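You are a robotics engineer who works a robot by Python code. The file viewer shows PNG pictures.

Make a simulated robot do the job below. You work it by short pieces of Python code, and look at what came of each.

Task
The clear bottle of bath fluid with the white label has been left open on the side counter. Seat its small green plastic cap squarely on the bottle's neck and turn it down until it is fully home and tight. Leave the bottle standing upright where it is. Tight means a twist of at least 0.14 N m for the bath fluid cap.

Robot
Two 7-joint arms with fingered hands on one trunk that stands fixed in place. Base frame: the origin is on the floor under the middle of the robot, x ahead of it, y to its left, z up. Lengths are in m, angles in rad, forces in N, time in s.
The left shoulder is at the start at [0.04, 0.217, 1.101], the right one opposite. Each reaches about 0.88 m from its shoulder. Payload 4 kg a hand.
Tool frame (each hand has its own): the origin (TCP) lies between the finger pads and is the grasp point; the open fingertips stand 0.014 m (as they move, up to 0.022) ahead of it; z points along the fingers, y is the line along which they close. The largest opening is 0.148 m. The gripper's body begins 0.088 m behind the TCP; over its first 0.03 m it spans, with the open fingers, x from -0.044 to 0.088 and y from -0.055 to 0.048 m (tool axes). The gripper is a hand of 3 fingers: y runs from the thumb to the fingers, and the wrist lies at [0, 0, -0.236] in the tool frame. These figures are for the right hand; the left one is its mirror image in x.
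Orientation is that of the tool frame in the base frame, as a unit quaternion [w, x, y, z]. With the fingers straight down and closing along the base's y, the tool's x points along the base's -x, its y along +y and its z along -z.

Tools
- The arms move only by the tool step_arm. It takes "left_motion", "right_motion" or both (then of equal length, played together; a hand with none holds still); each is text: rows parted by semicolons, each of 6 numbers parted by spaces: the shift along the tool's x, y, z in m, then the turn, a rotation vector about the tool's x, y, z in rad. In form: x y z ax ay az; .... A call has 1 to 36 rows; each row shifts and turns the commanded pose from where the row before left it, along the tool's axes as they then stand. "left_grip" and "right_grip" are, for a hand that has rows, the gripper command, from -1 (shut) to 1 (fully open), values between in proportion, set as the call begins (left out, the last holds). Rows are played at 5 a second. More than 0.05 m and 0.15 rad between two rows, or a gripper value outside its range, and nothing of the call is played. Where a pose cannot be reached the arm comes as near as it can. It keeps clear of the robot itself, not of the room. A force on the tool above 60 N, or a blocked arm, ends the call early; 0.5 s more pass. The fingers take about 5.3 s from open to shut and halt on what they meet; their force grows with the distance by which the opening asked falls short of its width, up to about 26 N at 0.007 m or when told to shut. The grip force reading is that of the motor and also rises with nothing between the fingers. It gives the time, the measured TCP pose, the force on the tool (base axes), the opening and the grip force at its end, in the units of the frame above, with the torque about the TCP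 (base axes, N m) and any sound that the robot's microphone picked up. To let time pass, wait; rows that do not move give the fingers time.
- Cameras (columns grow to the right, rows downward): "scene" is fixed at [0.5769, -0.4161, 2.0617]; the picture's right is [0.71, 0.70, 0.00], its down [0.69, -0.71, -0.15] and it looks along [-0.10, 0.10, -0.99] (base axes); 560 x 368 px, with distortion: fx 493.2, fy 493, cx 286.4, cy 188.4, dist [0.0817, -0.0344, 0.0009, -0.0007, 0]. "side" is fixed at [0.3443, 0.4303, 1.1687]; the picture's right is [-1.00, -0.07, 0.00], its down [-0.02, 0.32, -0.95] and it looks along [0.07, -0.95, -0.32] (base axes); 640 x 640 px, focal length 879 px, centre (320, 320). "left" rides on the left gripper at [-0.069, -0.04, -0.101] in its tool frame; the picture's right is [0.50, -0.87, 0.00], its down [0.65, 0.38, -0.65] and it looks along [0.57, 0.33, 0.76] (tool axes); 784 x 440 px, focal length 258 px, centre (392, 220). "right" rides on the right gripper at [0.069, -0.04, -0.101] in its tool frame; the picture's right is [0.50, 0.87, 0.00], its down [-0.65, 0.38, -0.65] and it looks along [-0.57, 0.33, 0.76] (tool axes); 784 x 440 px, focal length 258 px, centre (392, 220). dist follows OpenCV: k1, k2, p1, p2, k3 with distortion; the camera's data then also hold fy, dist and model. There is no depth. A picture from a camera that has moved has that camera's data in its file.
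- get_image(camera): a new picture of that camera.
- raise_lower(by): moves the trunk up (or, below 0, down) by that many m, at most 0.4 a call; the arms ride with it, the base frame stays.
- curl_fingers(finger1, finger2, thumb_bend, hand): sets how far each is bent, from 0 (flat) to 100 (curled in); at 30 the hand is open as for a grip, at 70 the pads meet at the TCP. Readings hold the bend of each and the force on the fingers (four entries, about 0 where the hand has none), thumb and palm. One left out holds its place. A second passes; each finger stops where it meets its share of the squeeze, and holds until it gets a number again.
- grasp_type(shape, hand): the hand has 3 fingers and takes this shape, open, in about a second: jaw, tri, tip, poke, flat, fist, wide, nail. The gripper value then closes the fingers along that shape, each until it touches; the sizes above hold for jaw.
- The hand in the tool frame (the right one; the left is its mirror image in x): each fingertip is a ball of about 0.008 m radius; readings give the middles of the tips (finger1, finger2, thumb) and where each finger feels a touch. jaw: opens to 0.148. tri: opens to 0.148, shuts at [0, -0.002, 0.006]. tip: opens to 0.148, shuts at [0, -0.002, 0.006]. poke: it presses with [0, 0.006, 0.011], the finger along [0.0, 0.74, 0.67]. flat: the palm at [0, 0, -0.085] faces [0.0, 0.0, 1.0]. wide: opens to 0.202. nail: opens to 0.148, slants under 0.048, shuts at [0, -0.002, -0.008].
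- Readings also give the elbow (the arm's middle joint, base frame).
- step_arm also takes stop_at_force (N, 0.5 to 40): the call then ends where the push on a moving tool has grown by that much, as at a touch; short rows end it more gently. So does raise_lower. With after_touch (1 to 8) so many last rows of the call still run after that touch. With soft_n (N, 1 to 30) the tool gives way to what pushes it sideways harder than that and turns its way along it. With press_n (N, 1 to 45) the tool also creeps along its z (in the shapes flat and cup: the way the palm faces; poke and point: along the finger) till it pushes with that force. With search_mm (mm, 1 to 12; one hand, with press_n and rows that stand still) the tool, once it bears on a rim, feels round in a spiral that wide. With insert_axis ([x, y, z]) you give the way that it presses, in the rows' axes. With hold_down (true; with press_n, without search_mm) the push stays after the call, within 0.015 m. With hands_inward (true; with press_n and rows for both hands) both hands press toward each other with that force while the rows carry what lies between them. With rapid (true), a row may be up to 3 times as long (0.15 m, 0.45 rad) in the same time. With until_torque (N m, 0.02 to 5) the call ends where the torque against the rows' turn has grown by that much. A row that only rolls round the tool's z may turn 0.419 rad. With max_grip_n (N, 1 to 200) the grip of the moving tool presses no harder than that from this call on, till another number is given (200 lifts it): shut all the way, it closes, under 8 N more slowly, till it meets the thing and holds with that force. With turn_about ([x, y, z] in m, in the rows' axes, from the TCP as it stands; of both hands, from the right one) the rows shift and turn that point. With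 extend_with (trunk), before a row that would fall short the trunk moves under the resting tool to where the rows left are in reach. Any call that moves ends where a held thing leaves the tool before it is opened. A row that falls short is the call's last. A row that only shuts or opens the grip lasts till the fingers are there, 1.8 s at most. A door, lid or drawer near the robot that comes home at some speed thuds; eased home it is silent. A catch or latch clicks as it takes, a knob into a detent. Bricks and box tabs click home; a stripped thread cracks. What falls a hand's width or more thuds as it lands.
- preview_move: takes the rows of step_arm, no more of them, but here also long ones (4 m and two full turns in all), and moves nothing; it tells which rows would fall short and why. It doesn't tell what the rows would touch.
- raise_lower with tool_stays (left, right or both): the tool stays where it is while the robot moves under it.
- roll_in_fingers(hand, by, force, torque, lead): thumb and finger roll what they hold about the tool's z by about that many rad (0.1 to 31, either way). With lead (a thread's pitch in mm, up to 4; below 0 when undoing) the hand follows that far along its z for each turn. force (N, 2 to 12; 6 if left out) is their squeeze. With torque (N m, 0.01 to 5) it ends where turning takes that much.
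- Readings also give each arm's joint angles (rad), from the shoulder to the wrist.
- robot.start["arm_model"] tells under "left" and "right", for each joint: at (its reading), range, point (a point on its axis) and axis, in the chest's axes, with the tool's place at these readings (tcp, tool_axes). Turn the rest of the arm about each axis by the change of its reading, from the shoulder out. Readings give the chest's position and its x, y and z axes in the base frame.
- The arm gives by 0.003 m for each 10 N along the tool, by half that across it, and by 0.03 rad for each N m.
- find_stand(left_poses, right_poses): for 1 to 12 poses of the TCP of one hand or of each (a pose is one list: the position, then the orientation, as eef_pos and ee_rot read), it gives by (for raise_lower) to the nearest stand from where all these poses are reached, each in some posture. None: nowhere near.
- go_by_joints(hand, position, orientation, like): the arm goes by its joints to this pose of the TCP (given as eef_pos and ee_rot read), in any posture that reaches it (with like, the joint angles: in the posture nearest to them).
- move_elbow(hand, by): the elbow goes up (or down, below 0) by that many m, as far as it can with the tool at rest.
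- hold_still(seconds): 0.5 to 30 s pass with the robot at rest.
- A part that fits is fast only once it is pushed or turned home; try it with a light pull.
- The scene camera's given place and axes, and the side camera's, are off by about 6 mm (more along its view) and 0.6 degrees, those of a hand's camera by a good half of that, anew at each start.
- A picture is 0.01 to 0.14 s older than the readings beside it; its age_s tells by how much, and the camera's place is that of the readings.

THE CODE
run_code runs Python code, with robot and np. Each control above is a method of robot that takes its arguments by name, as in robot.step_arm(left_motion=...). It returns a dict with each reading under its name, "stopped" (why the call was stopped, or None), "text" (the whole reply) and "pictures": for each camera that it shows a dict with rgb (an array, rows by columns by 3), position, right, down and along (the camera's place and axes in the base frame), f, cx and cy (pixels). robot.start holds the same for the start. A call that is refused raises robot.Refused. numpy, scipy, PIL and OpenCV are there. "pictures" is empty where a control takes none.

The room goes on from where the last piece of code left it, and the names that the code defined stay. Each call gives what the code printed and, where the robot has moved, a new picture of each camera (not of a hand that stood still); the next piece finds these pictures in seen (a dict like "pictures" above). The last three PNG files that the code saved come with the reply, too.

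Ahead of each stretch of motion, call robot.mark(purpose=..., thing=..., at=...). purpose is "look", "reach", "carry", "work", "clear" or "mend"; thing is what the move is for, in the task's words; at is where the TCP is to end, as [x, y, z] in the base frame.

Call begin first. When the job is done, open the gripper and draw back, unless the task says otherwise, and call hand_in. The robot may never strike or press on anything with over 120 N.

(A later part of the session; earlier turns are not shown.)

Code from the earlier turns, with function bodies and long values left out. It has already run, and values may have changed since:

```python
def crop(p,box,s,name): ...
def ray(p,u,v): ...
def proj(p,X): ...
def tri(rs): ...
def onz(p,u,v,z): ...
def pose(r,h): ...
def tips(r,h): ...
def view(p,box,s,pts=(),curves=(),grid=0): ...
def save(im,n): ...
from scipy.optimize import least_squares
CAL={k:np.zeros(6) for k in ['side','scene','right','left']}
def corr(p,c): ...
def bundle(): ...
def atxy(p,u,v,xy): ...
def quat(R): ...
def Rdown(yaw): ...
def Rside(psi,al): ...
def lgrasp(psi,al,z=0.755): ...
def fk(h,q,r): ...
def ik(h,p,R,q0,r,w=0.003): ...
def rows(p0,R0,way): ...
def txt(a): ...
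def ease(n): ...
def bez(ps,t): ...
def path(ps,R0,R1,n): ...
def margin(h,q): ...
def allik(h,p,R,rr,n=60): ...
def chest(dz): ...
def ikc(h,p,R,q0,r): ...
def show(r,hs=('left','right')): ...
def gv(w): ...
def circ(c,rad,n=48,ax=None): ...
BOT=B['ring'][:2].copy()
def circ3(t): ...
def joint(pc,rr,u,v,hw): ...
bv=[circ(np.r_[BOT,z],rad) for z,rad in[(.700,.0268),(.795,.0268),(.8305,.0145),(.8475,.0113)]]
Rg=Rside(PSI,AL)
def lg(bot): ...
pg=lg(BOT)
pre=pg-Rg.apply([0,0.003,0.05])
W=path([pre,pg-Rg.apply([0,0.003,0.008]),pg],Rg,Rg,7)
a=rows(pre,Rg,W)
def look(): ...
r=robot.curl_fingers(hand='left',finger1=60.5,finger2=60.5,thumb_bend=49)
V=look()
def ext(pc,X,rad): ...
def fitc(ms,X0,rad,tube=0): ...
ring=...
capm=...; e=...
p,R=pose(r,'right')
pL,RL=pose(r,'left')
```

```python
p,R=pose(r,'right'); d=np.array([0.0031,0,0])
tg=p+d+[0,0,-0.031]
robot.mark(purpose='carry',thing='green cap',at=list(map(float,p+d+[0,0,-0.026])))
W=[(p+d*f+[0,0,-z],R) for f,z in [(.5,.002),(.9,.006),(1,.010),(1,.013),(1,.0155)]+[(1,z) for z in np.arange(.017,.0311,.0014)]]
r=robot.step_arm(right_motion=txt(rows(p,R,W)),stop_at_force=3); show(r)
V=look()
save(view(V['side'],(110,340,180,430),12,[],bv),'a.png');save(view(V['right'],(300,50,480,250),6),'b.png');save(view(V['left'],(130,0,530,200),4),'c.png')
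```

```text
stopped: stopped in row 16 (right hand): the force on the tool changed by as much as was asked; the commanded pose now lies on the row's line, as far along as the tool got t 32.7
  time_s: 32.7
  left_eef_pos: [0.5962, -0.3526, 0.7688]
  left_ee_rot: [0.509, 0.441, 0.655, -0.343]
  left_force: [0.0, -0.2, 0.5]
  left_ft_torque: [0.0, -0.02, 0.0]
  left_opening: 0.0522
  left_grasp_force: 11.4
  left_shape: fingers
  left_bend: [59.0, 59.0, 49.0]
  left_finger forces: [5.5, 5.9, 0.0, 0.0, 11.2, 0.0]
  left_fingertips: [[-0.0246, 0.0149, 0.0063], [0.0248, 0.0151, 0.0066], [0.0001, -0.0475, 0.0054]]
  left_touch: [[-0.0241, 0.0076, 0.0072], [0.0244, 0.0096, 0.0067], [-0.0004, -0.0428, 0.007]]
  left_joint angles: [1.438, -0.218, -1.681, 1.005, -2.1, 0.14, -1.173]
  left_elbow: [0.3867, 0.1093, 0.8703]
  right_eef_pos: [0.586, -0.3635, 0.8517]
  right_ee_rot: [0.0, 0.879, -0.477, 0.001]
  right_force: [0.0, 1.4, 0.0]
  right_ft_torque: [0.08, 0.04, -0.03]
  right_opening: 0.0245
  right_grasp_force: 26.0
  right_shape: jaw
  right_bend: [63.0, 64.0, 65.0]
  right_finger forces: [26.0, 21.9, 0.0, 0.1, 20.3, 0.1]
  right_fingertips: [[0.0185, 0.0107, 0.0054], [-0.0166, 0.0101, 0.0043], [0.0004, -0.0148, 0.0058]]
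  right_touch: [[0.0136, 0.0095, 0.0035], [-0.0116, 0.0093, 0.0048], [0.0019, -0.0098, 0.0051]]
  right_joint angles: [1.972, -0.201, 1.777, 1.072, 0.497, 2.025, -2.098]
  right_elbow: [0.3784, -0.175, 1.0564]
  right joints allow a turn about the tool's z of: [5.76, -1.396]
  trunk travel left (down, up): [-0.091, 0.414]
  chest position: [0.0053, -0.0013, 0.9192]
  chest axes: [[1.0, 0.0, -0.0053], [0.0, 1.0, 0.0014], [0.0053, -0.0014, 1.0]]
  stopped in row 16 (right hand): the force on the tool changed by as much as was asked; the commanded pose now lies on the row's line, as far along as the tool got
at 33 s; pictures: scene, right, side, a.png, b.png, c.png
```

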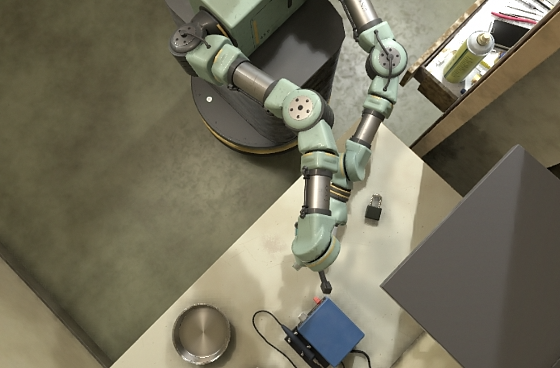

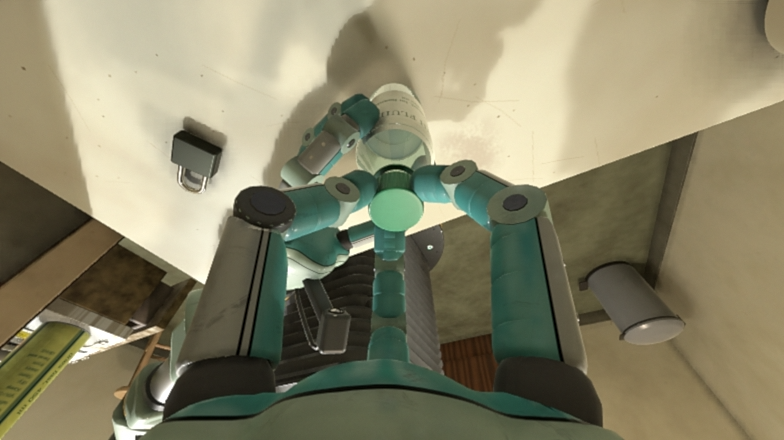

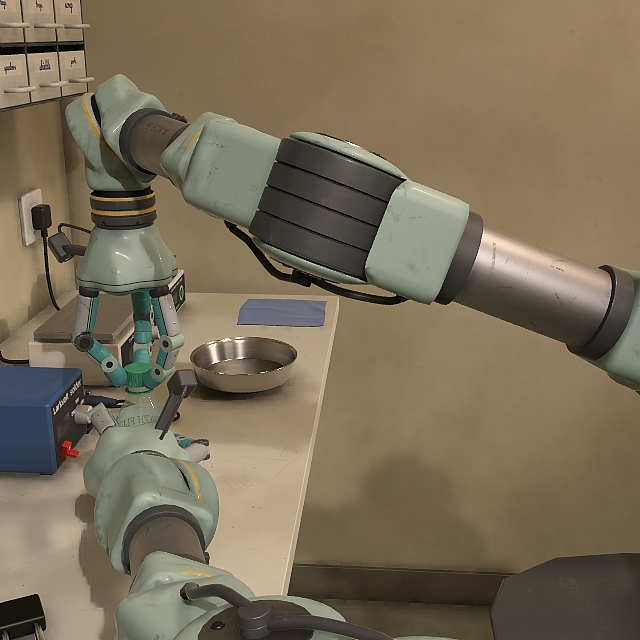

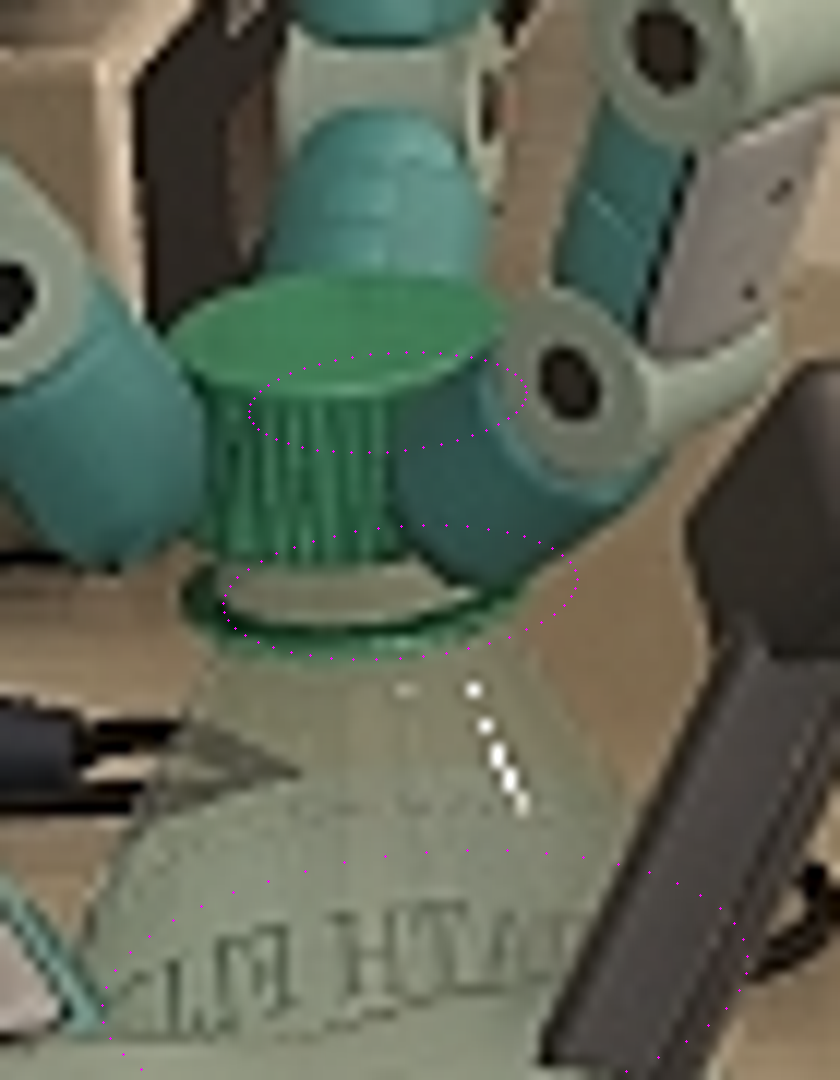

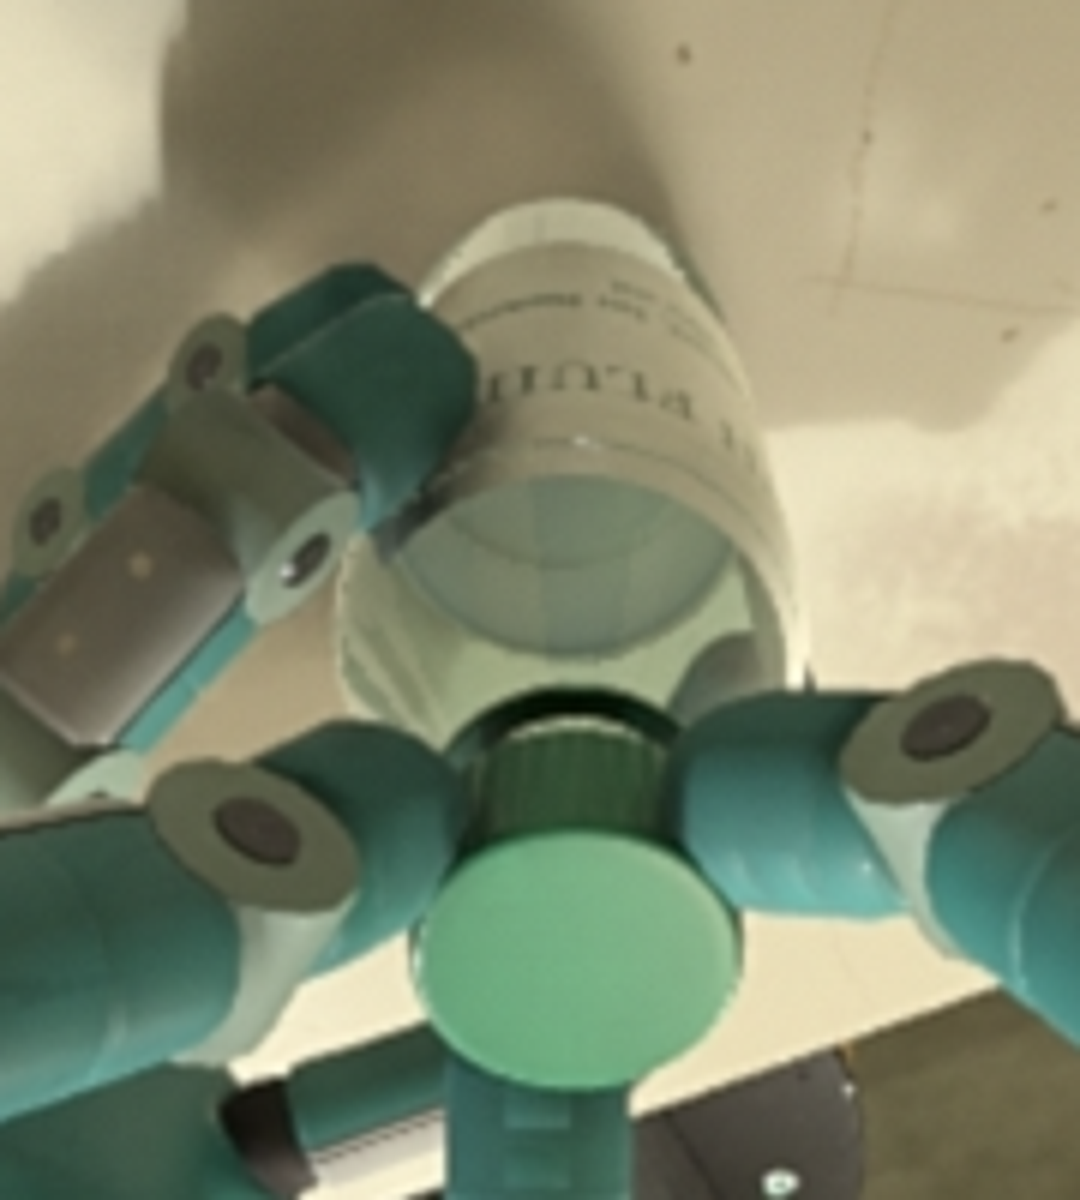

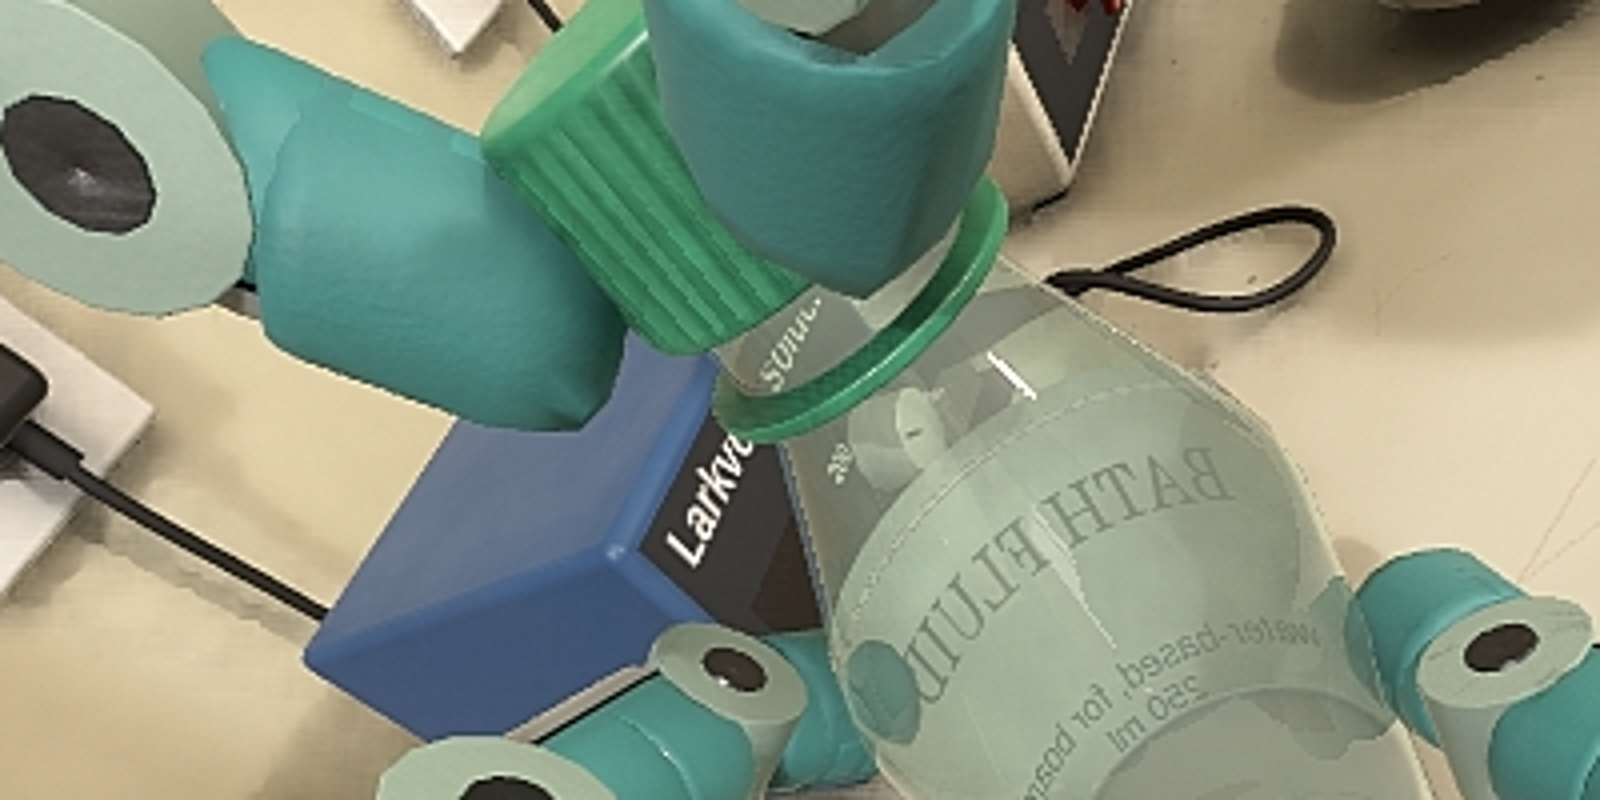

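```python
OFF=[0.001,0.0043,0.0]
p,R=pose(r,'right'); Rstart=R; zstart=p[2]; AX=p+R.apply(OFF)
robot.mark(purpose='work',thing='green cap',at=list(map(float,AX+[0,0,-0.003])))
def turn(angs,**k):
    return robot.step_arm(right_motion=txt([[0,0,0,0,0,a] for a in angs]),turn_about=OFF,**k)
r=turn([0,0,0.04,0.08,0.12]+[0.145]*16,press_n=5,until_torque=0.1); show(r)
p,R=pose(r,'right'); print('axis',p+R.apply(OFF),AX)
V=look()
save(view(V['side'],(110,340,180,430),12),'a.png');save(view(V['left'],(130,0,530,200),4),'c.png')
```

```text
stopped: None t 37.5
  time_s: 37.5
  left_eef_pos: [0.596, -0.3525, 0.7688]
  left_ee_rot: [0.51, 0.441, 0.655, -0.342]
  left_force: [0.3, -0.4, -0.8]
  left_ft_torque: [0.02, -0.05, 0.02]
  left_opening: 0.0524
  left_grasp_force: 11.5
  left_shape: fingers
  left_bend: [59.0, 59.0, 49.0]
  left_finger forces: [5.2, 6.2, 0.1, 0.0, 11.3, 0.0]
  left_fingertips: [[-0.0246, 0.0149, 0.0063], [0.0248, 0.0151, 0.0066], [0.0001, -0.0475, 0.0054]]
  left_touch: [[-0.024, 0.0085, 0.0066], [0.0246, 0.0108, 0.0066], [0.0008, -0.043, 0.0074]]
  left_joint angles: [1.438, -0.218, -1.682, 1.005, -2.098, 0.138, -1.173]
  left_elbow: [0.3858, 0.108, 0.8741]
  right_eef_pos: [0.5825, -0.369, 0.8516]
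  right_ee_rot: [0.001, 0.205, 0.979, 0.0]
  right_force: [-0.3, 0.3, 4.5]
  right_ft_torque: [0.01, 0.01, -0.01]
  right_opening: 0.0241
  right_grasp_force: 26.0
  right_shape: jaw
  right_bend: [64.0, 64.0, 65.0]
  right_finger forces: [27.7, 21.7, 0.1, 0.1, 20.5, 0.1]
  right_fingertips: [[0.0181, 0.0109, 0.0041], [-0.0175, 0.0109, 0.0052], [0.0004, -0.0148, 0.0058]]
  right_touch: [[0.0143, 0.0088, 0.0041], [-0.0129, 0.0093, 0.005], [0.0015, -0.01, 0.0048]]
  right_joint angles: [1.677, -0.161, 1.134, 1.094, 0.539, 2.709, -0.099]
  right_elbow: [0.3985, -0.1861, 0.9699]
  right joints allow a turn about the tool's z of: [3.142, -4.014]
  trunk travel left (down, up): [-0.091, 0.414]
  chest position: [0.0051, -0.0011, 0.9193]
  chest axes: [[1.0, 0.0, -0.0049], [0.0, 1.0, 0.0012], [0.0049, -0.0012, 1.0]]
axis [ 0.5833 -0.3647  0.8516] [ 0.5829 -0.3667  0.8517]
at 38 s; pictures: scene, right, side, a.png, c.png
```

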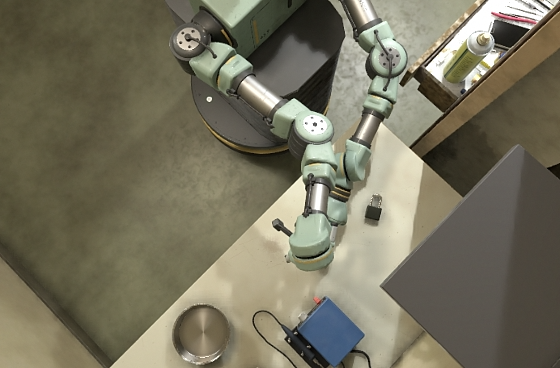

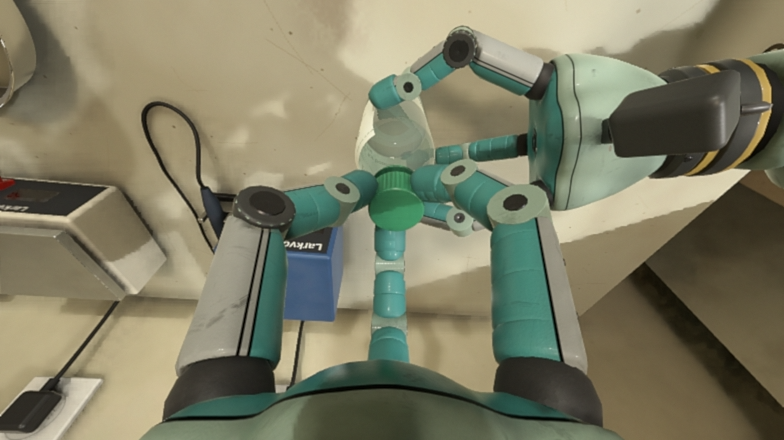

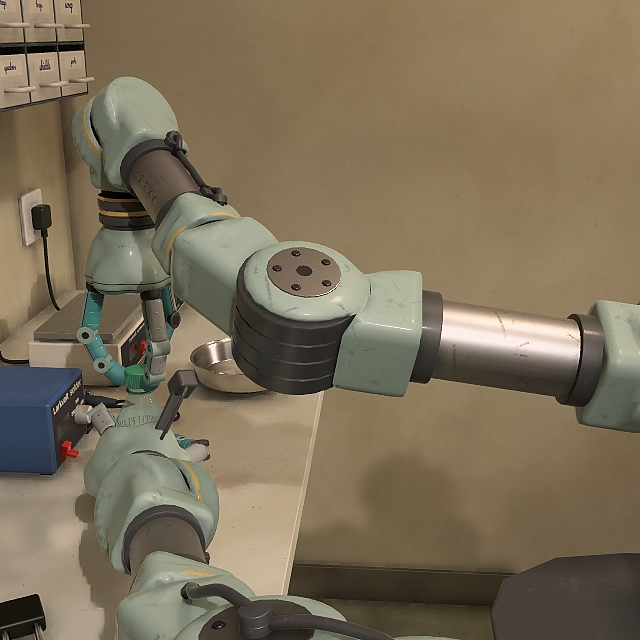

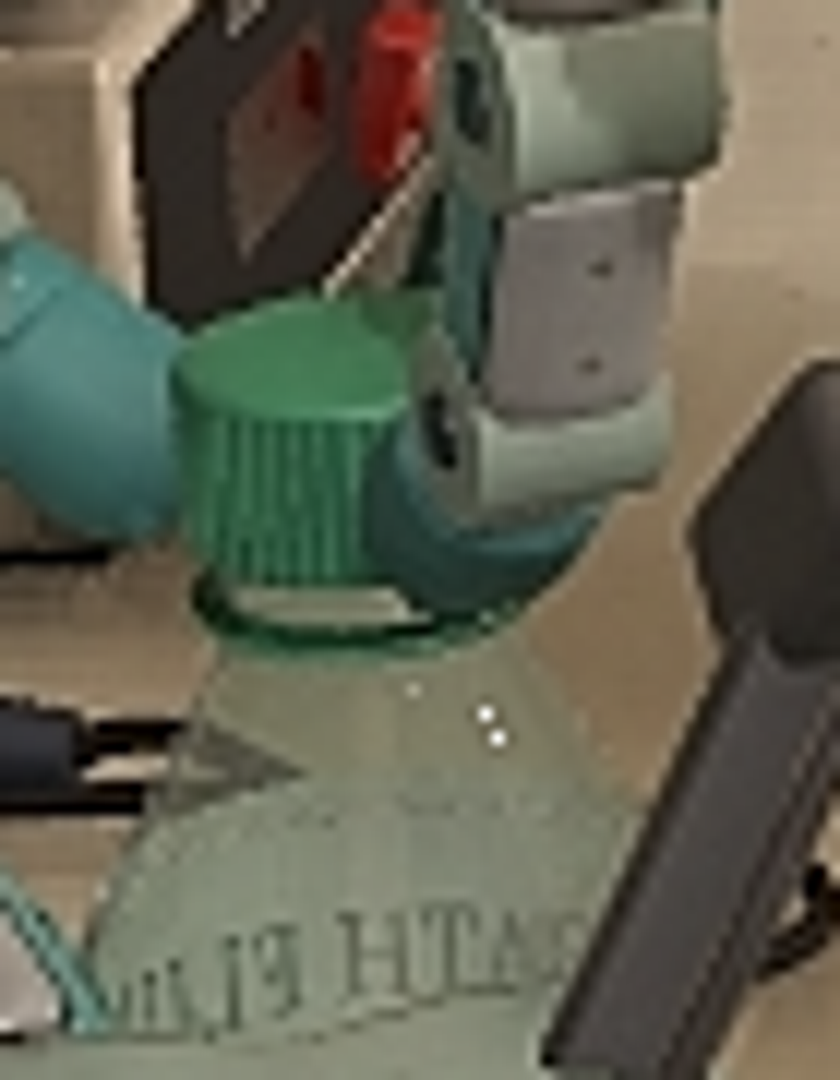

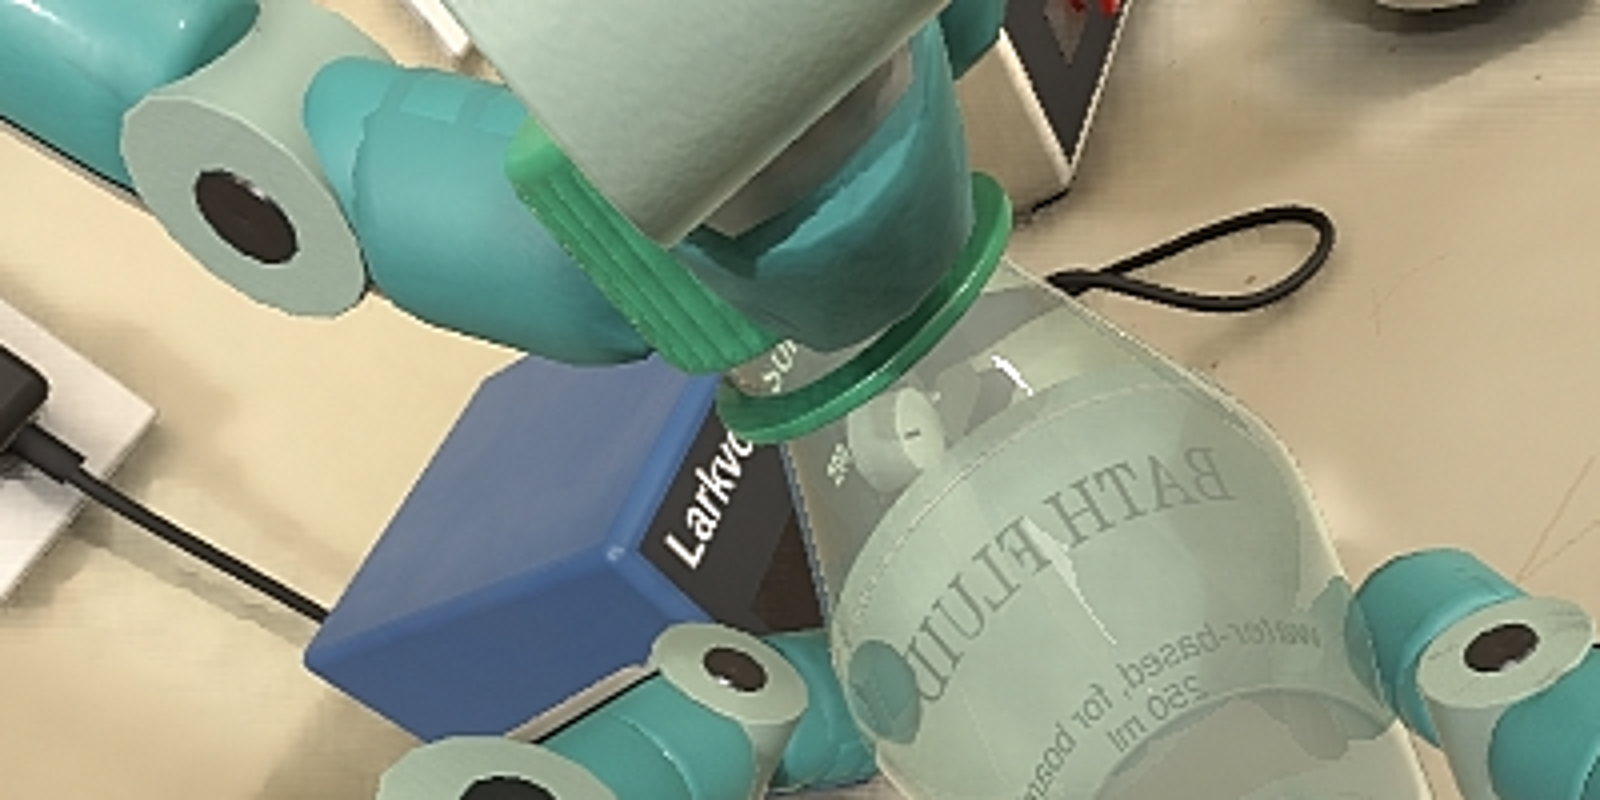

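```python
r=turn([0.05,0.1]+[0.125]*10+[0.09]*17+[0.04],press_n=5,until_torque=0.1); show(r)
p,R=pose(r,'right'); print('axis',p+R.apply(OFF),AX,'turned',(Rstart.inv()*R).as_rotvec()[2]%(2*np.pi))
V=look()
save(view(V['side'],(110,340,180,430),12),'a.png');save(view(V['left'],(130,0,530,200),4),'c.png')
```

```text
stopped: stopped in row 22 (right hand): the torque grew by the amount asked; the commanded pose is now the measured one t 42.5
  time_s: 42.5
  left_eef_pos: [0.5949, -0.3538, 0.7688]
  left_ee_rot: [0.508, 0.442, 0.654, -0.344]
  left_force: [1.1, 0.0, 0.6]
  left_ft_torque: [-0.01, -0.04, -0.18]
  left_opening: 0.0524
  left_grasp_force: 11.1
  left_shape: fingers
  left_bend: [58.0, 58.0, 49.0]
  left_finger forces: [5.8, 6.5, 0.0, 0.0, 11.3, 0.0]
  left_fingertips: [[-0.0243, 0.0153, 0.0081], [0.0246, 0.0161, 0.0074], [-0.0004, -0.0468, 0.0059]]
  left_touch: [[-0.0242, 0.0101, 0.0066], [0.0236, 0.0097, 0.0074], [-0.0001, -0.0422, 0.0064]]
  left_joint angles: [1.443, -0.216, -1.689, 1.009, -2.089, 0.131, -1.173]
  left_elbow: [0.3883, 0.1079, 0.8742]
  right_eef_pos: [0.5807, -0.362, 0.8495]
  right_ee_rot: [-0.002, 0.963, 0.271, 0.0]
  right_force: [-0.2, -0.1, 0.4]
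  right_ft_torque: [0.0, 0.07, 0.19]
  right_opening: 0.0241
  right_grasp_force: 26.1
  right_shape: jaw
  right_bend: [64.0, 64.0, 65.0]
  right_finger forces: [25.7, 24.8, 0.0, 0.1, 20.3, 0.0]
  right_fingertips: [[0.0194, 0.0094, 0.0045], [-0.0152, 0.0113, 0.0044], [0.0004, -0.0148, 0.0058]]
  right_touch: [[0.0153, 0.0072, 0.0037], [-0.0117, 0.0099, 0.0053], [0.0006, -0.01, 0.0053]]
  right_joint angles: [1.649, -0.169, 1.079, 1.119, 0.456, 2.845, 1.957]
  right_elbow: [0.4009, -0.1811, 0.9626]
  right joints allow a turn about the tool's z of: [1.047, -6.109]
  trunk travel left (down, up): [-0.091, 0.414]
  chest position: [0.0055, -0.0013, 0.9192]
  chest axes: [[1.0, 0.0, -0.0054], [0.0, 1.0, 0.0014], [0.0054, -0.0014, 1.0]]
  stopped in row 22 (right hand): the torque grew by the amount asked; the commanded pose is now the measured one
axis [ 0.5838 -0.3651  0.8495] [ 0.5829 -0.3667  0.8517] turned 4.740172777929896
at 43 s; pictures: scene, right, side, a.png, c.png
```

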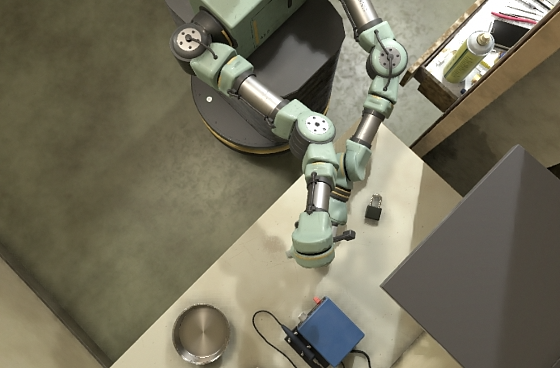

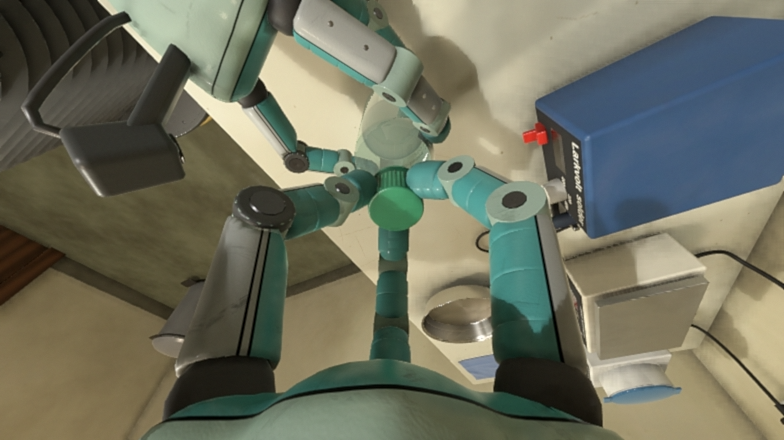

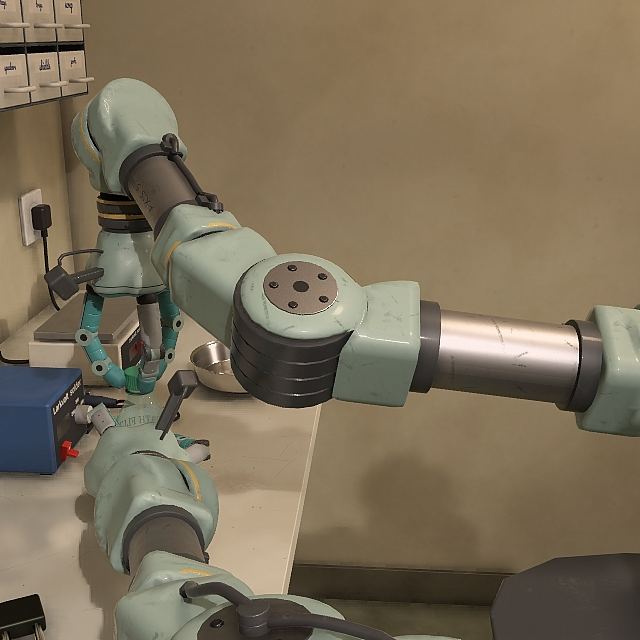

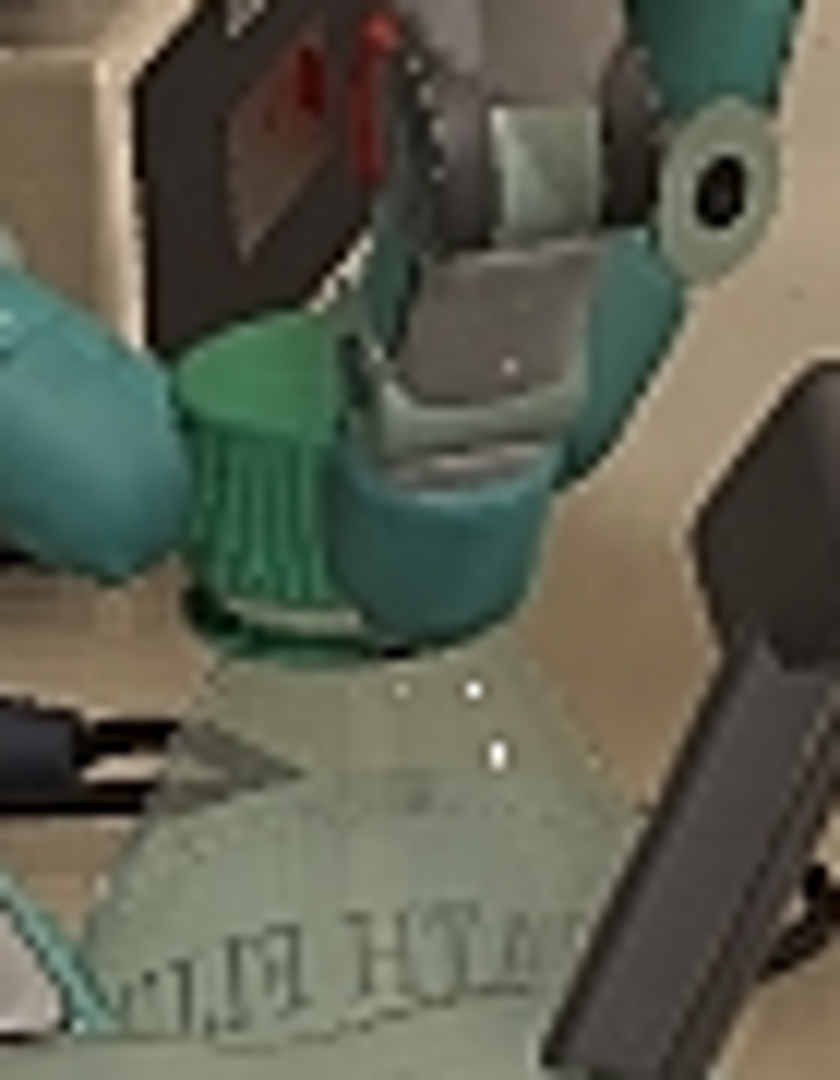

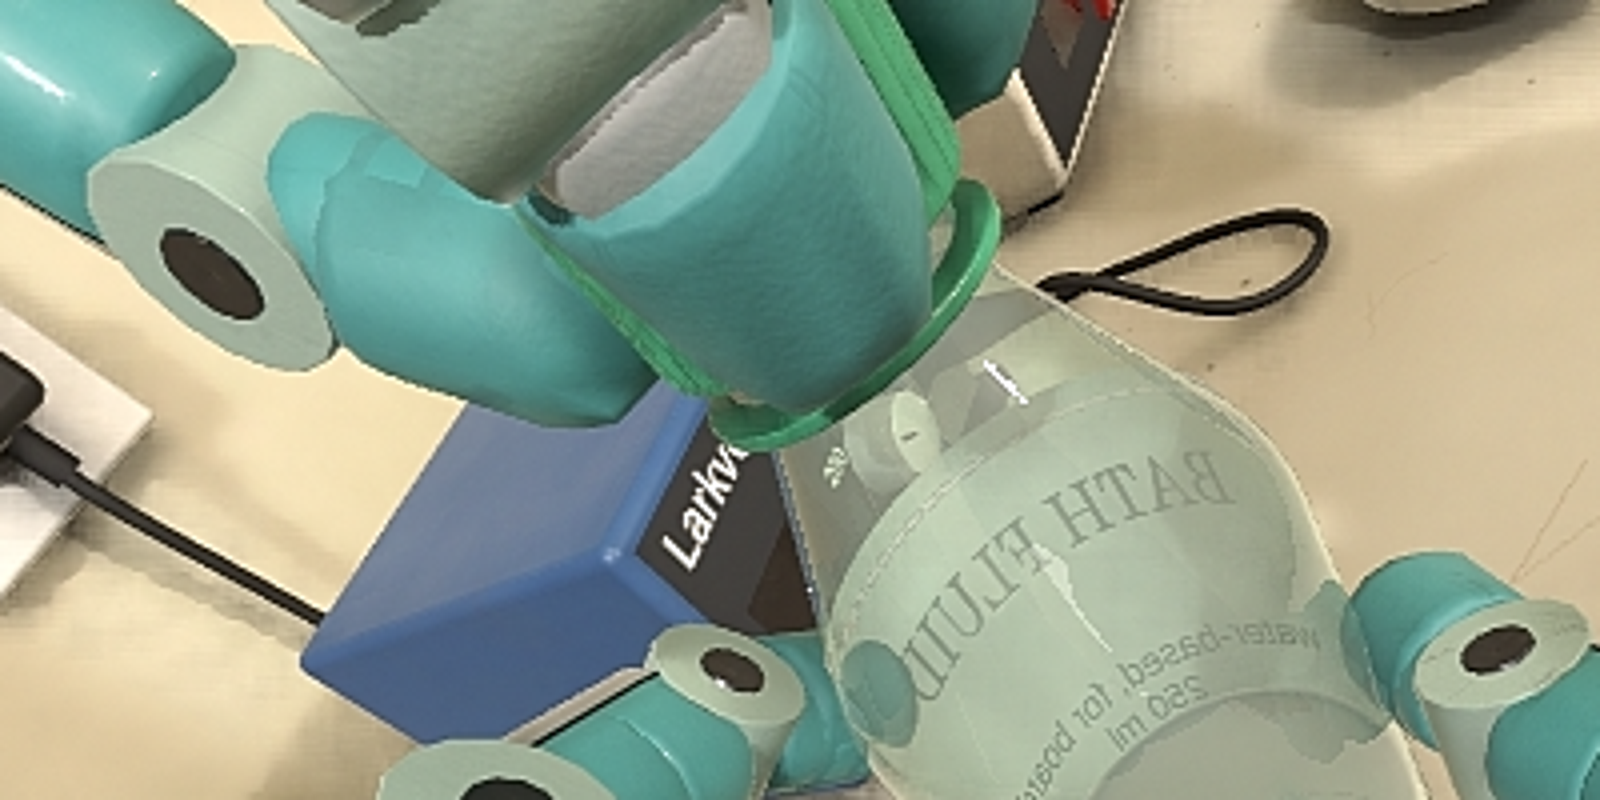

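```python
g=robot.get_image(camera='side'); print(g.keys())
for i in range(2):
    r=robot.hold_still(seconds=0.5)
    print(r['right_ft_torque'],r['left_ft_torque'],r['right_mean force'],r['left_mean force'],r['right_finger forces'])
show(r)
```

```text
dict_keys(['stopped', 'text', 'taken', 'pictures'])
[-0.04, 0.07, 0.24] [0.03, 0.01, -0.18] [-0.96, -0.72, 1.11] [0.98, 0.3, -0.66] [25.4, 25.4, 0.0, 0.1, 20.2, 0.0]
[0.02, 0.02, 0.23] [0.0, -0.07, -0.28] [-0.31, -0.24, 1.26] [0.72, 0.28, -0.16] [24.8, 26.0, 0.1, 0.0, 19.9, 0.0]
stopped: None t 43.6
  time_s: 43.6
  left_eef_pos: [0.5944, -0.3537, 0.7686]
  left_ee_rot: [0.508, 0.443, 0.654, -0.344]
  left_force: [0.7, -0.5, 0.0]
  left_mean force: [0.72, 0.28, -0.16]
  left_ft_torque: [0.0, -0.07, -0.28]
  left_opening: 0.0524
  left_grasp_force: 12.4
  left_shape: fingers
  left_bend: [58.0, 58.0, 49.0]
  left_finger forces: [5.4, 6.7, 0.1, 0.0, 11.6, 0.1]
  left_fingertips: [[-0.0243, 0.0153, 0.0081], [0.0246, 0.0161, 0.0074], [-0.0004, -0.0468, 0.0059]]
  left_touch: [[-0.024, 0.0097, 0.0068], [0.0239, 0.0106, 0.0072], [0.0002, -0.0417, 0.0071]]
  left_joint angles: [1.443, -0.215, -1.691, 1.011, -2.086, 0.127, -1.173]
  left_elbow: [0.3856, 0.1084, 0.876]
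  right_eef_pos: [0.5808, -0.3616, 0.8495]
  right_ee_rot: [-0.001, 0.962, 0.272, -0.001]
  right_force: [-1.3, 0.0, 0.7]
  right_mean force: [-0.31, -0.24, 1.26]
  right_ft_torque: [0.02, 0.02, 0.23]
  right_opening: 0.024
  right_grasp_force: 26.5
  right_shape: jaw
  right_bend: [64.0, 64.0, 65.0]
  right_finger forces: [24.8, 26.0, 0.1, 0.0, 19.9, 0.0]
  right_fingertips: [[0.0166, 0.01, 0.0037], [-0.0172, 0.0108, 0.0048], [0.0004, -0.0148, 0.0058]]
  right_touch: [[0.0127, 0.0081, 0.0042], [-0.0133, 0.0075, 0.0048], [-0.0011, -0.0107, 0.0048]]
  right_joint angles: [1.651, -0.171, 1.08, 1.117, 0.456, 2.845, 1.957]
  right_elbow: [0.402, -0.1805, 0.964]
  trunk travel left (down, up): [-0.091, 0.414]
  chest position: [0.0055, -0.0013, 0.9193]
  chest axes: [[1.0, 0.0, -0.0054], [0.0, 1.0, 0.0014], [0.0054, -0.0014, 1.0]]
at 44 s; pictures: scene, side
```

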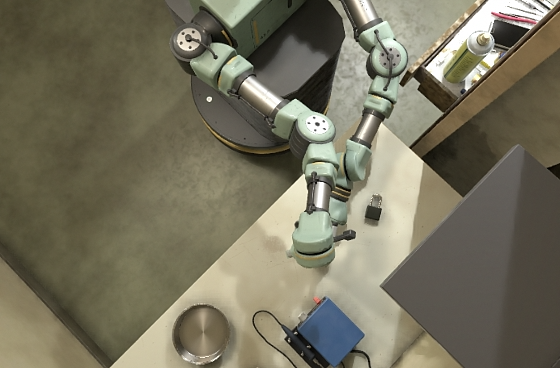

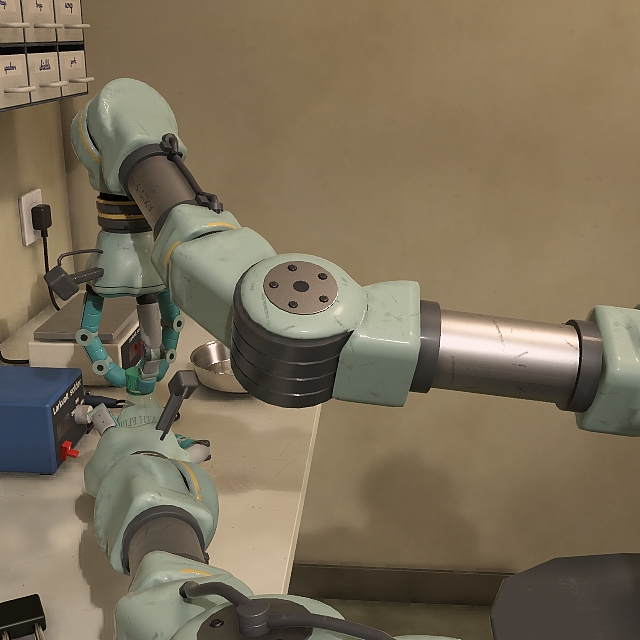

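```python
p,R=pose(r,'right'); tg=np.array([0.49,-0.44,0.92])
W=[(p,R)]*4+path([p,p+[0,0,.06],p+[-.01,-.01,.062],tg],R,R,10); a=rows(p,R,W)
pv=robot.preview_move(right_motion=txt(a)); print(pv['text'])
if 'every row' in pv['text']:
    robot.mark(purpose='clear',thing='green cap',at=list(map(float,tg)))
    r=robot.step_arm(right_motion=txt(a),right_grip=gv(0.048)); show(r)
V=look()
save(view(V['side'],(110,340,180,430),12),'a.png');save(view(V['left'],(130,0,530,200),4),'c.png')
```

```text
every row is in reach
right fingertips at the last pose, as now bent (base frame): [[0.508, -0.439, 0.915], [0.479, -0.457, 0.914], [0.48, -0.426, 0.914]]
stopped: None t 47.7
  time_s: 47.7
  left_eef_pos: [0.5961, -0.3533, 0.7679]
  left_ee_rot: [0.509, 0.441, 0.655, -0.343]
  left_force: [-0.6, 0.0, 0.0]
  left_ft_torque: [0.01, 0.0, 0.01]
  left_opening: 0.0524
  left_grasp_force: 11.7
  left_shape: fingers
  left_bend: [59.0, 59.0, 49.0]
  left_finger forces: [5.7, 5.8, 0.1, 0.0, 11.5, 0.1]
  left_fingertips: [[-0.0243, 0.0153, 0.0081], [0.0246, 0.0161, 0.0074], [-0.0004, -0.0468, 0.0059]]
  left_touch: [[-0.0238, 0.0103, 0.0067], [0.0243, 0.0094, 0.0073], [-0.0001, -0.042, 0.0073]]
  left_joint angles: [1.438, -0.216, -1.681, 1.007, -2.1, 0.138, -1.173]
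  left_elbow: [0.3896, 0.1072, 0.8684]
  right_eef_pos: [0.4866, -0.4397, 0.9181]
  right_ee_rot: [-0.003, 0.963, 0.269, 0.002]
  right_force: [0.8, 0.2, 0.6]
  right_ft_torque: [-0.01, 0.0, 0.01]
  right_opening: 0.0492
  right_grasp_force: 0.0
  right_shape: jaw
  right_bend: [57.0, 57.0, 57.0]
  right_finger forces: [0.0, 0.0, 0.0, 0.0, 0.1, 0.1]
  right_fingertips: [[0.0281, 0.016, 0.0066], [-0.0267, 0.0157, 0.0054], [-0.0002, -0.0321, 0.0063]]
  right_joint angles: [1.96, -0.134, 1.391, 1.316, 0.337, 2.402, 1.99]
  right_elbow: [0.3765, -0.1975, 1.0644]
  right joints allow a turn about the tool's z of: [1.396, -6.109]
  trunk travel left (down, up): [-0.091, 0.414]
  chest position: [0.0045, -0.0014, 0.9206]
  chest axes: [[1.0, 0.0, -0.0051], [0.0, 1.0, 0.0017], [0.0051, -0.0017, 1.0]]
at 48 s; pictures: scene, right, side, a.png, c.png
```

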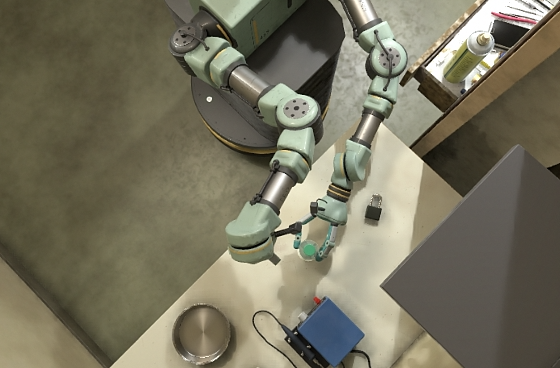

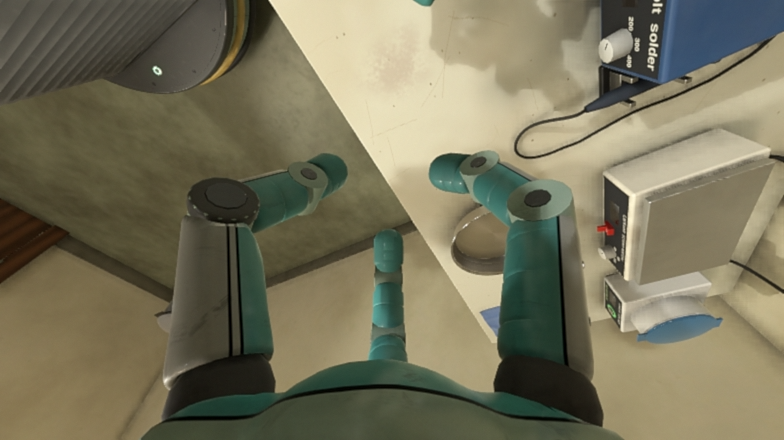

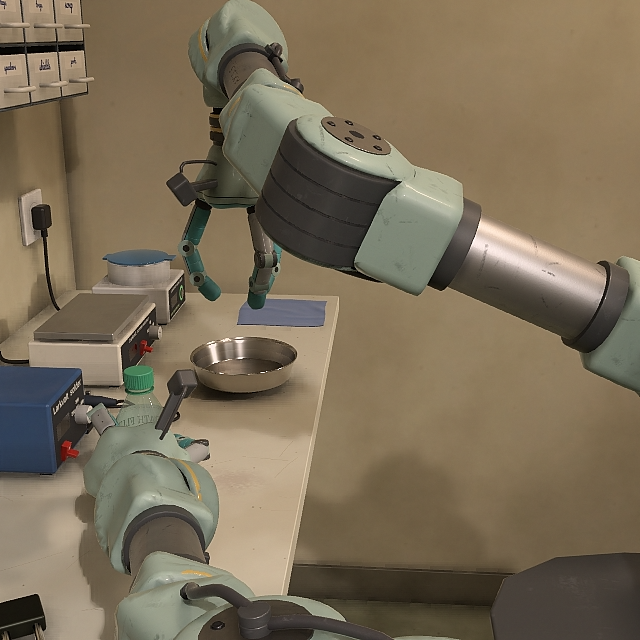

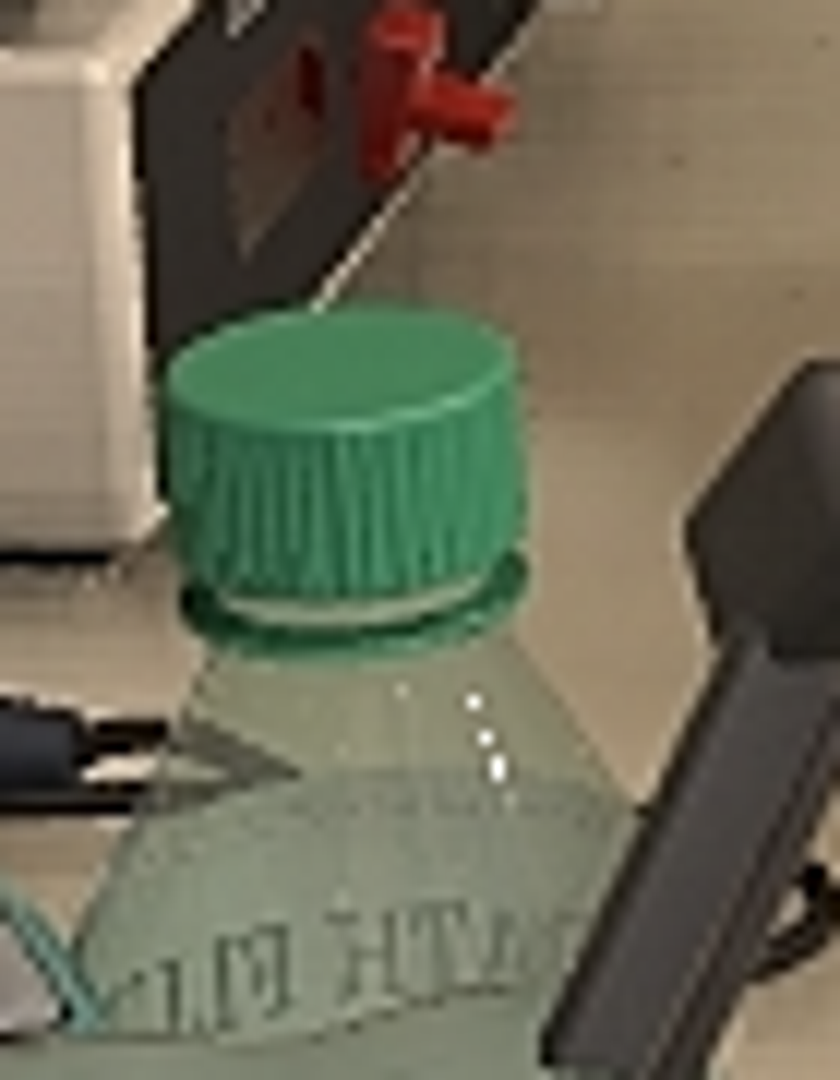

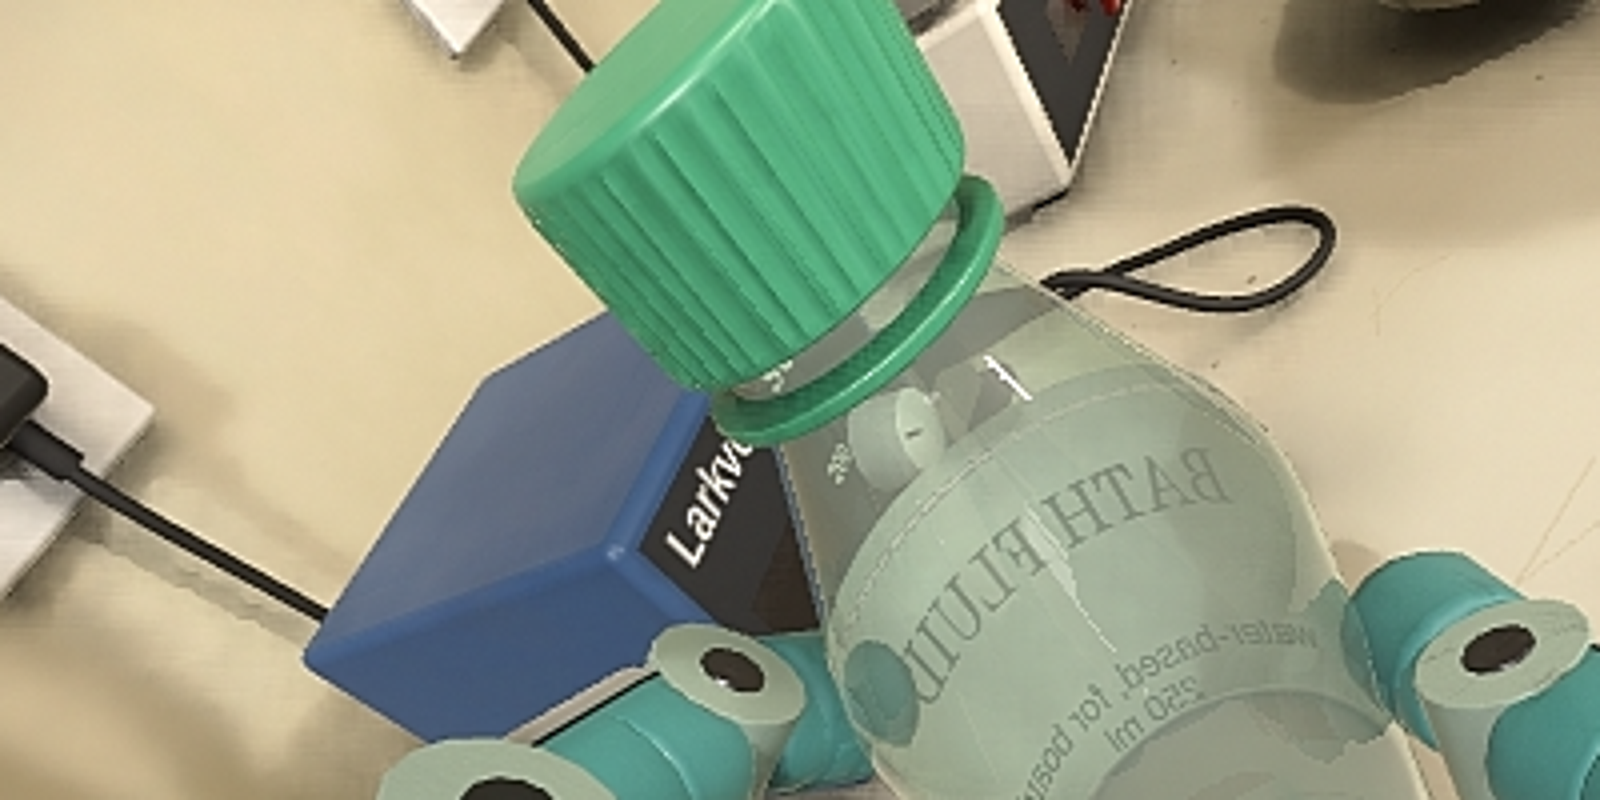

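```python
Vl=V['left']
rg,e=fitc([(V['side'],(110,340),12,(180,531,None,664)),(Vl,(130,0),4,(712,1004,174,445))],np.r_[BOT,.83],.013,.0014); print(rg,e)
def dist(pc,X,rad,uv):
    U=np.array([proj(pc,x) for x in circ(X,rad,360)]); return np.linalg.norm(U-uv,axis=1).min()
def zat(pc,u,v,c,rad):
    o,d=ray(pc,u,v); a=d[:2]@d[:2]; b=(o[:2]-c)@d[:2]; cc=(o[:2]-c)@(o[:2]-c)-rad**2
    return round(float((o+d*(-b-np.sqrt(max(b*b-a*cc,0)))/a)[2]),4)
print('lower edge',[zat(Vl,130+u/4,v/4,rg[:2],.0143) for u,v in[(745,381),(800,351),(860,308),(910,256),(945,208)]])
print('upper edge',[zat(Vl,130+u/4,v/4,rg[:2],.014) for u,v in[(580,172),(640,133),(700,83),(750,28)]])
cv=[circ(np.r_[rg[:2],z],rad,90) for z,rad in[(.8348,.0143),(.8498,.014),(.847,.0113),(rg[2],.013)]]
save(view(Vl,(230,0,430,140),7,[],cv),'c.png');save(view(V['side'],(110,350,180,410),12,[],cv),'a.png')
```

```text
[ 0.5862 -0.3726  0.8269  0.0139] [-0.4  1.   0.6 -0.3 -0.   0.5 -0.5]
lower edge [0.8313, 0.8315, 0.8314, 0.8315, 0.8315]
upper edge [0.8476, 0.8474, 0.8473, 0.8475]
at 48 s; pictures: c.png, a.png
```

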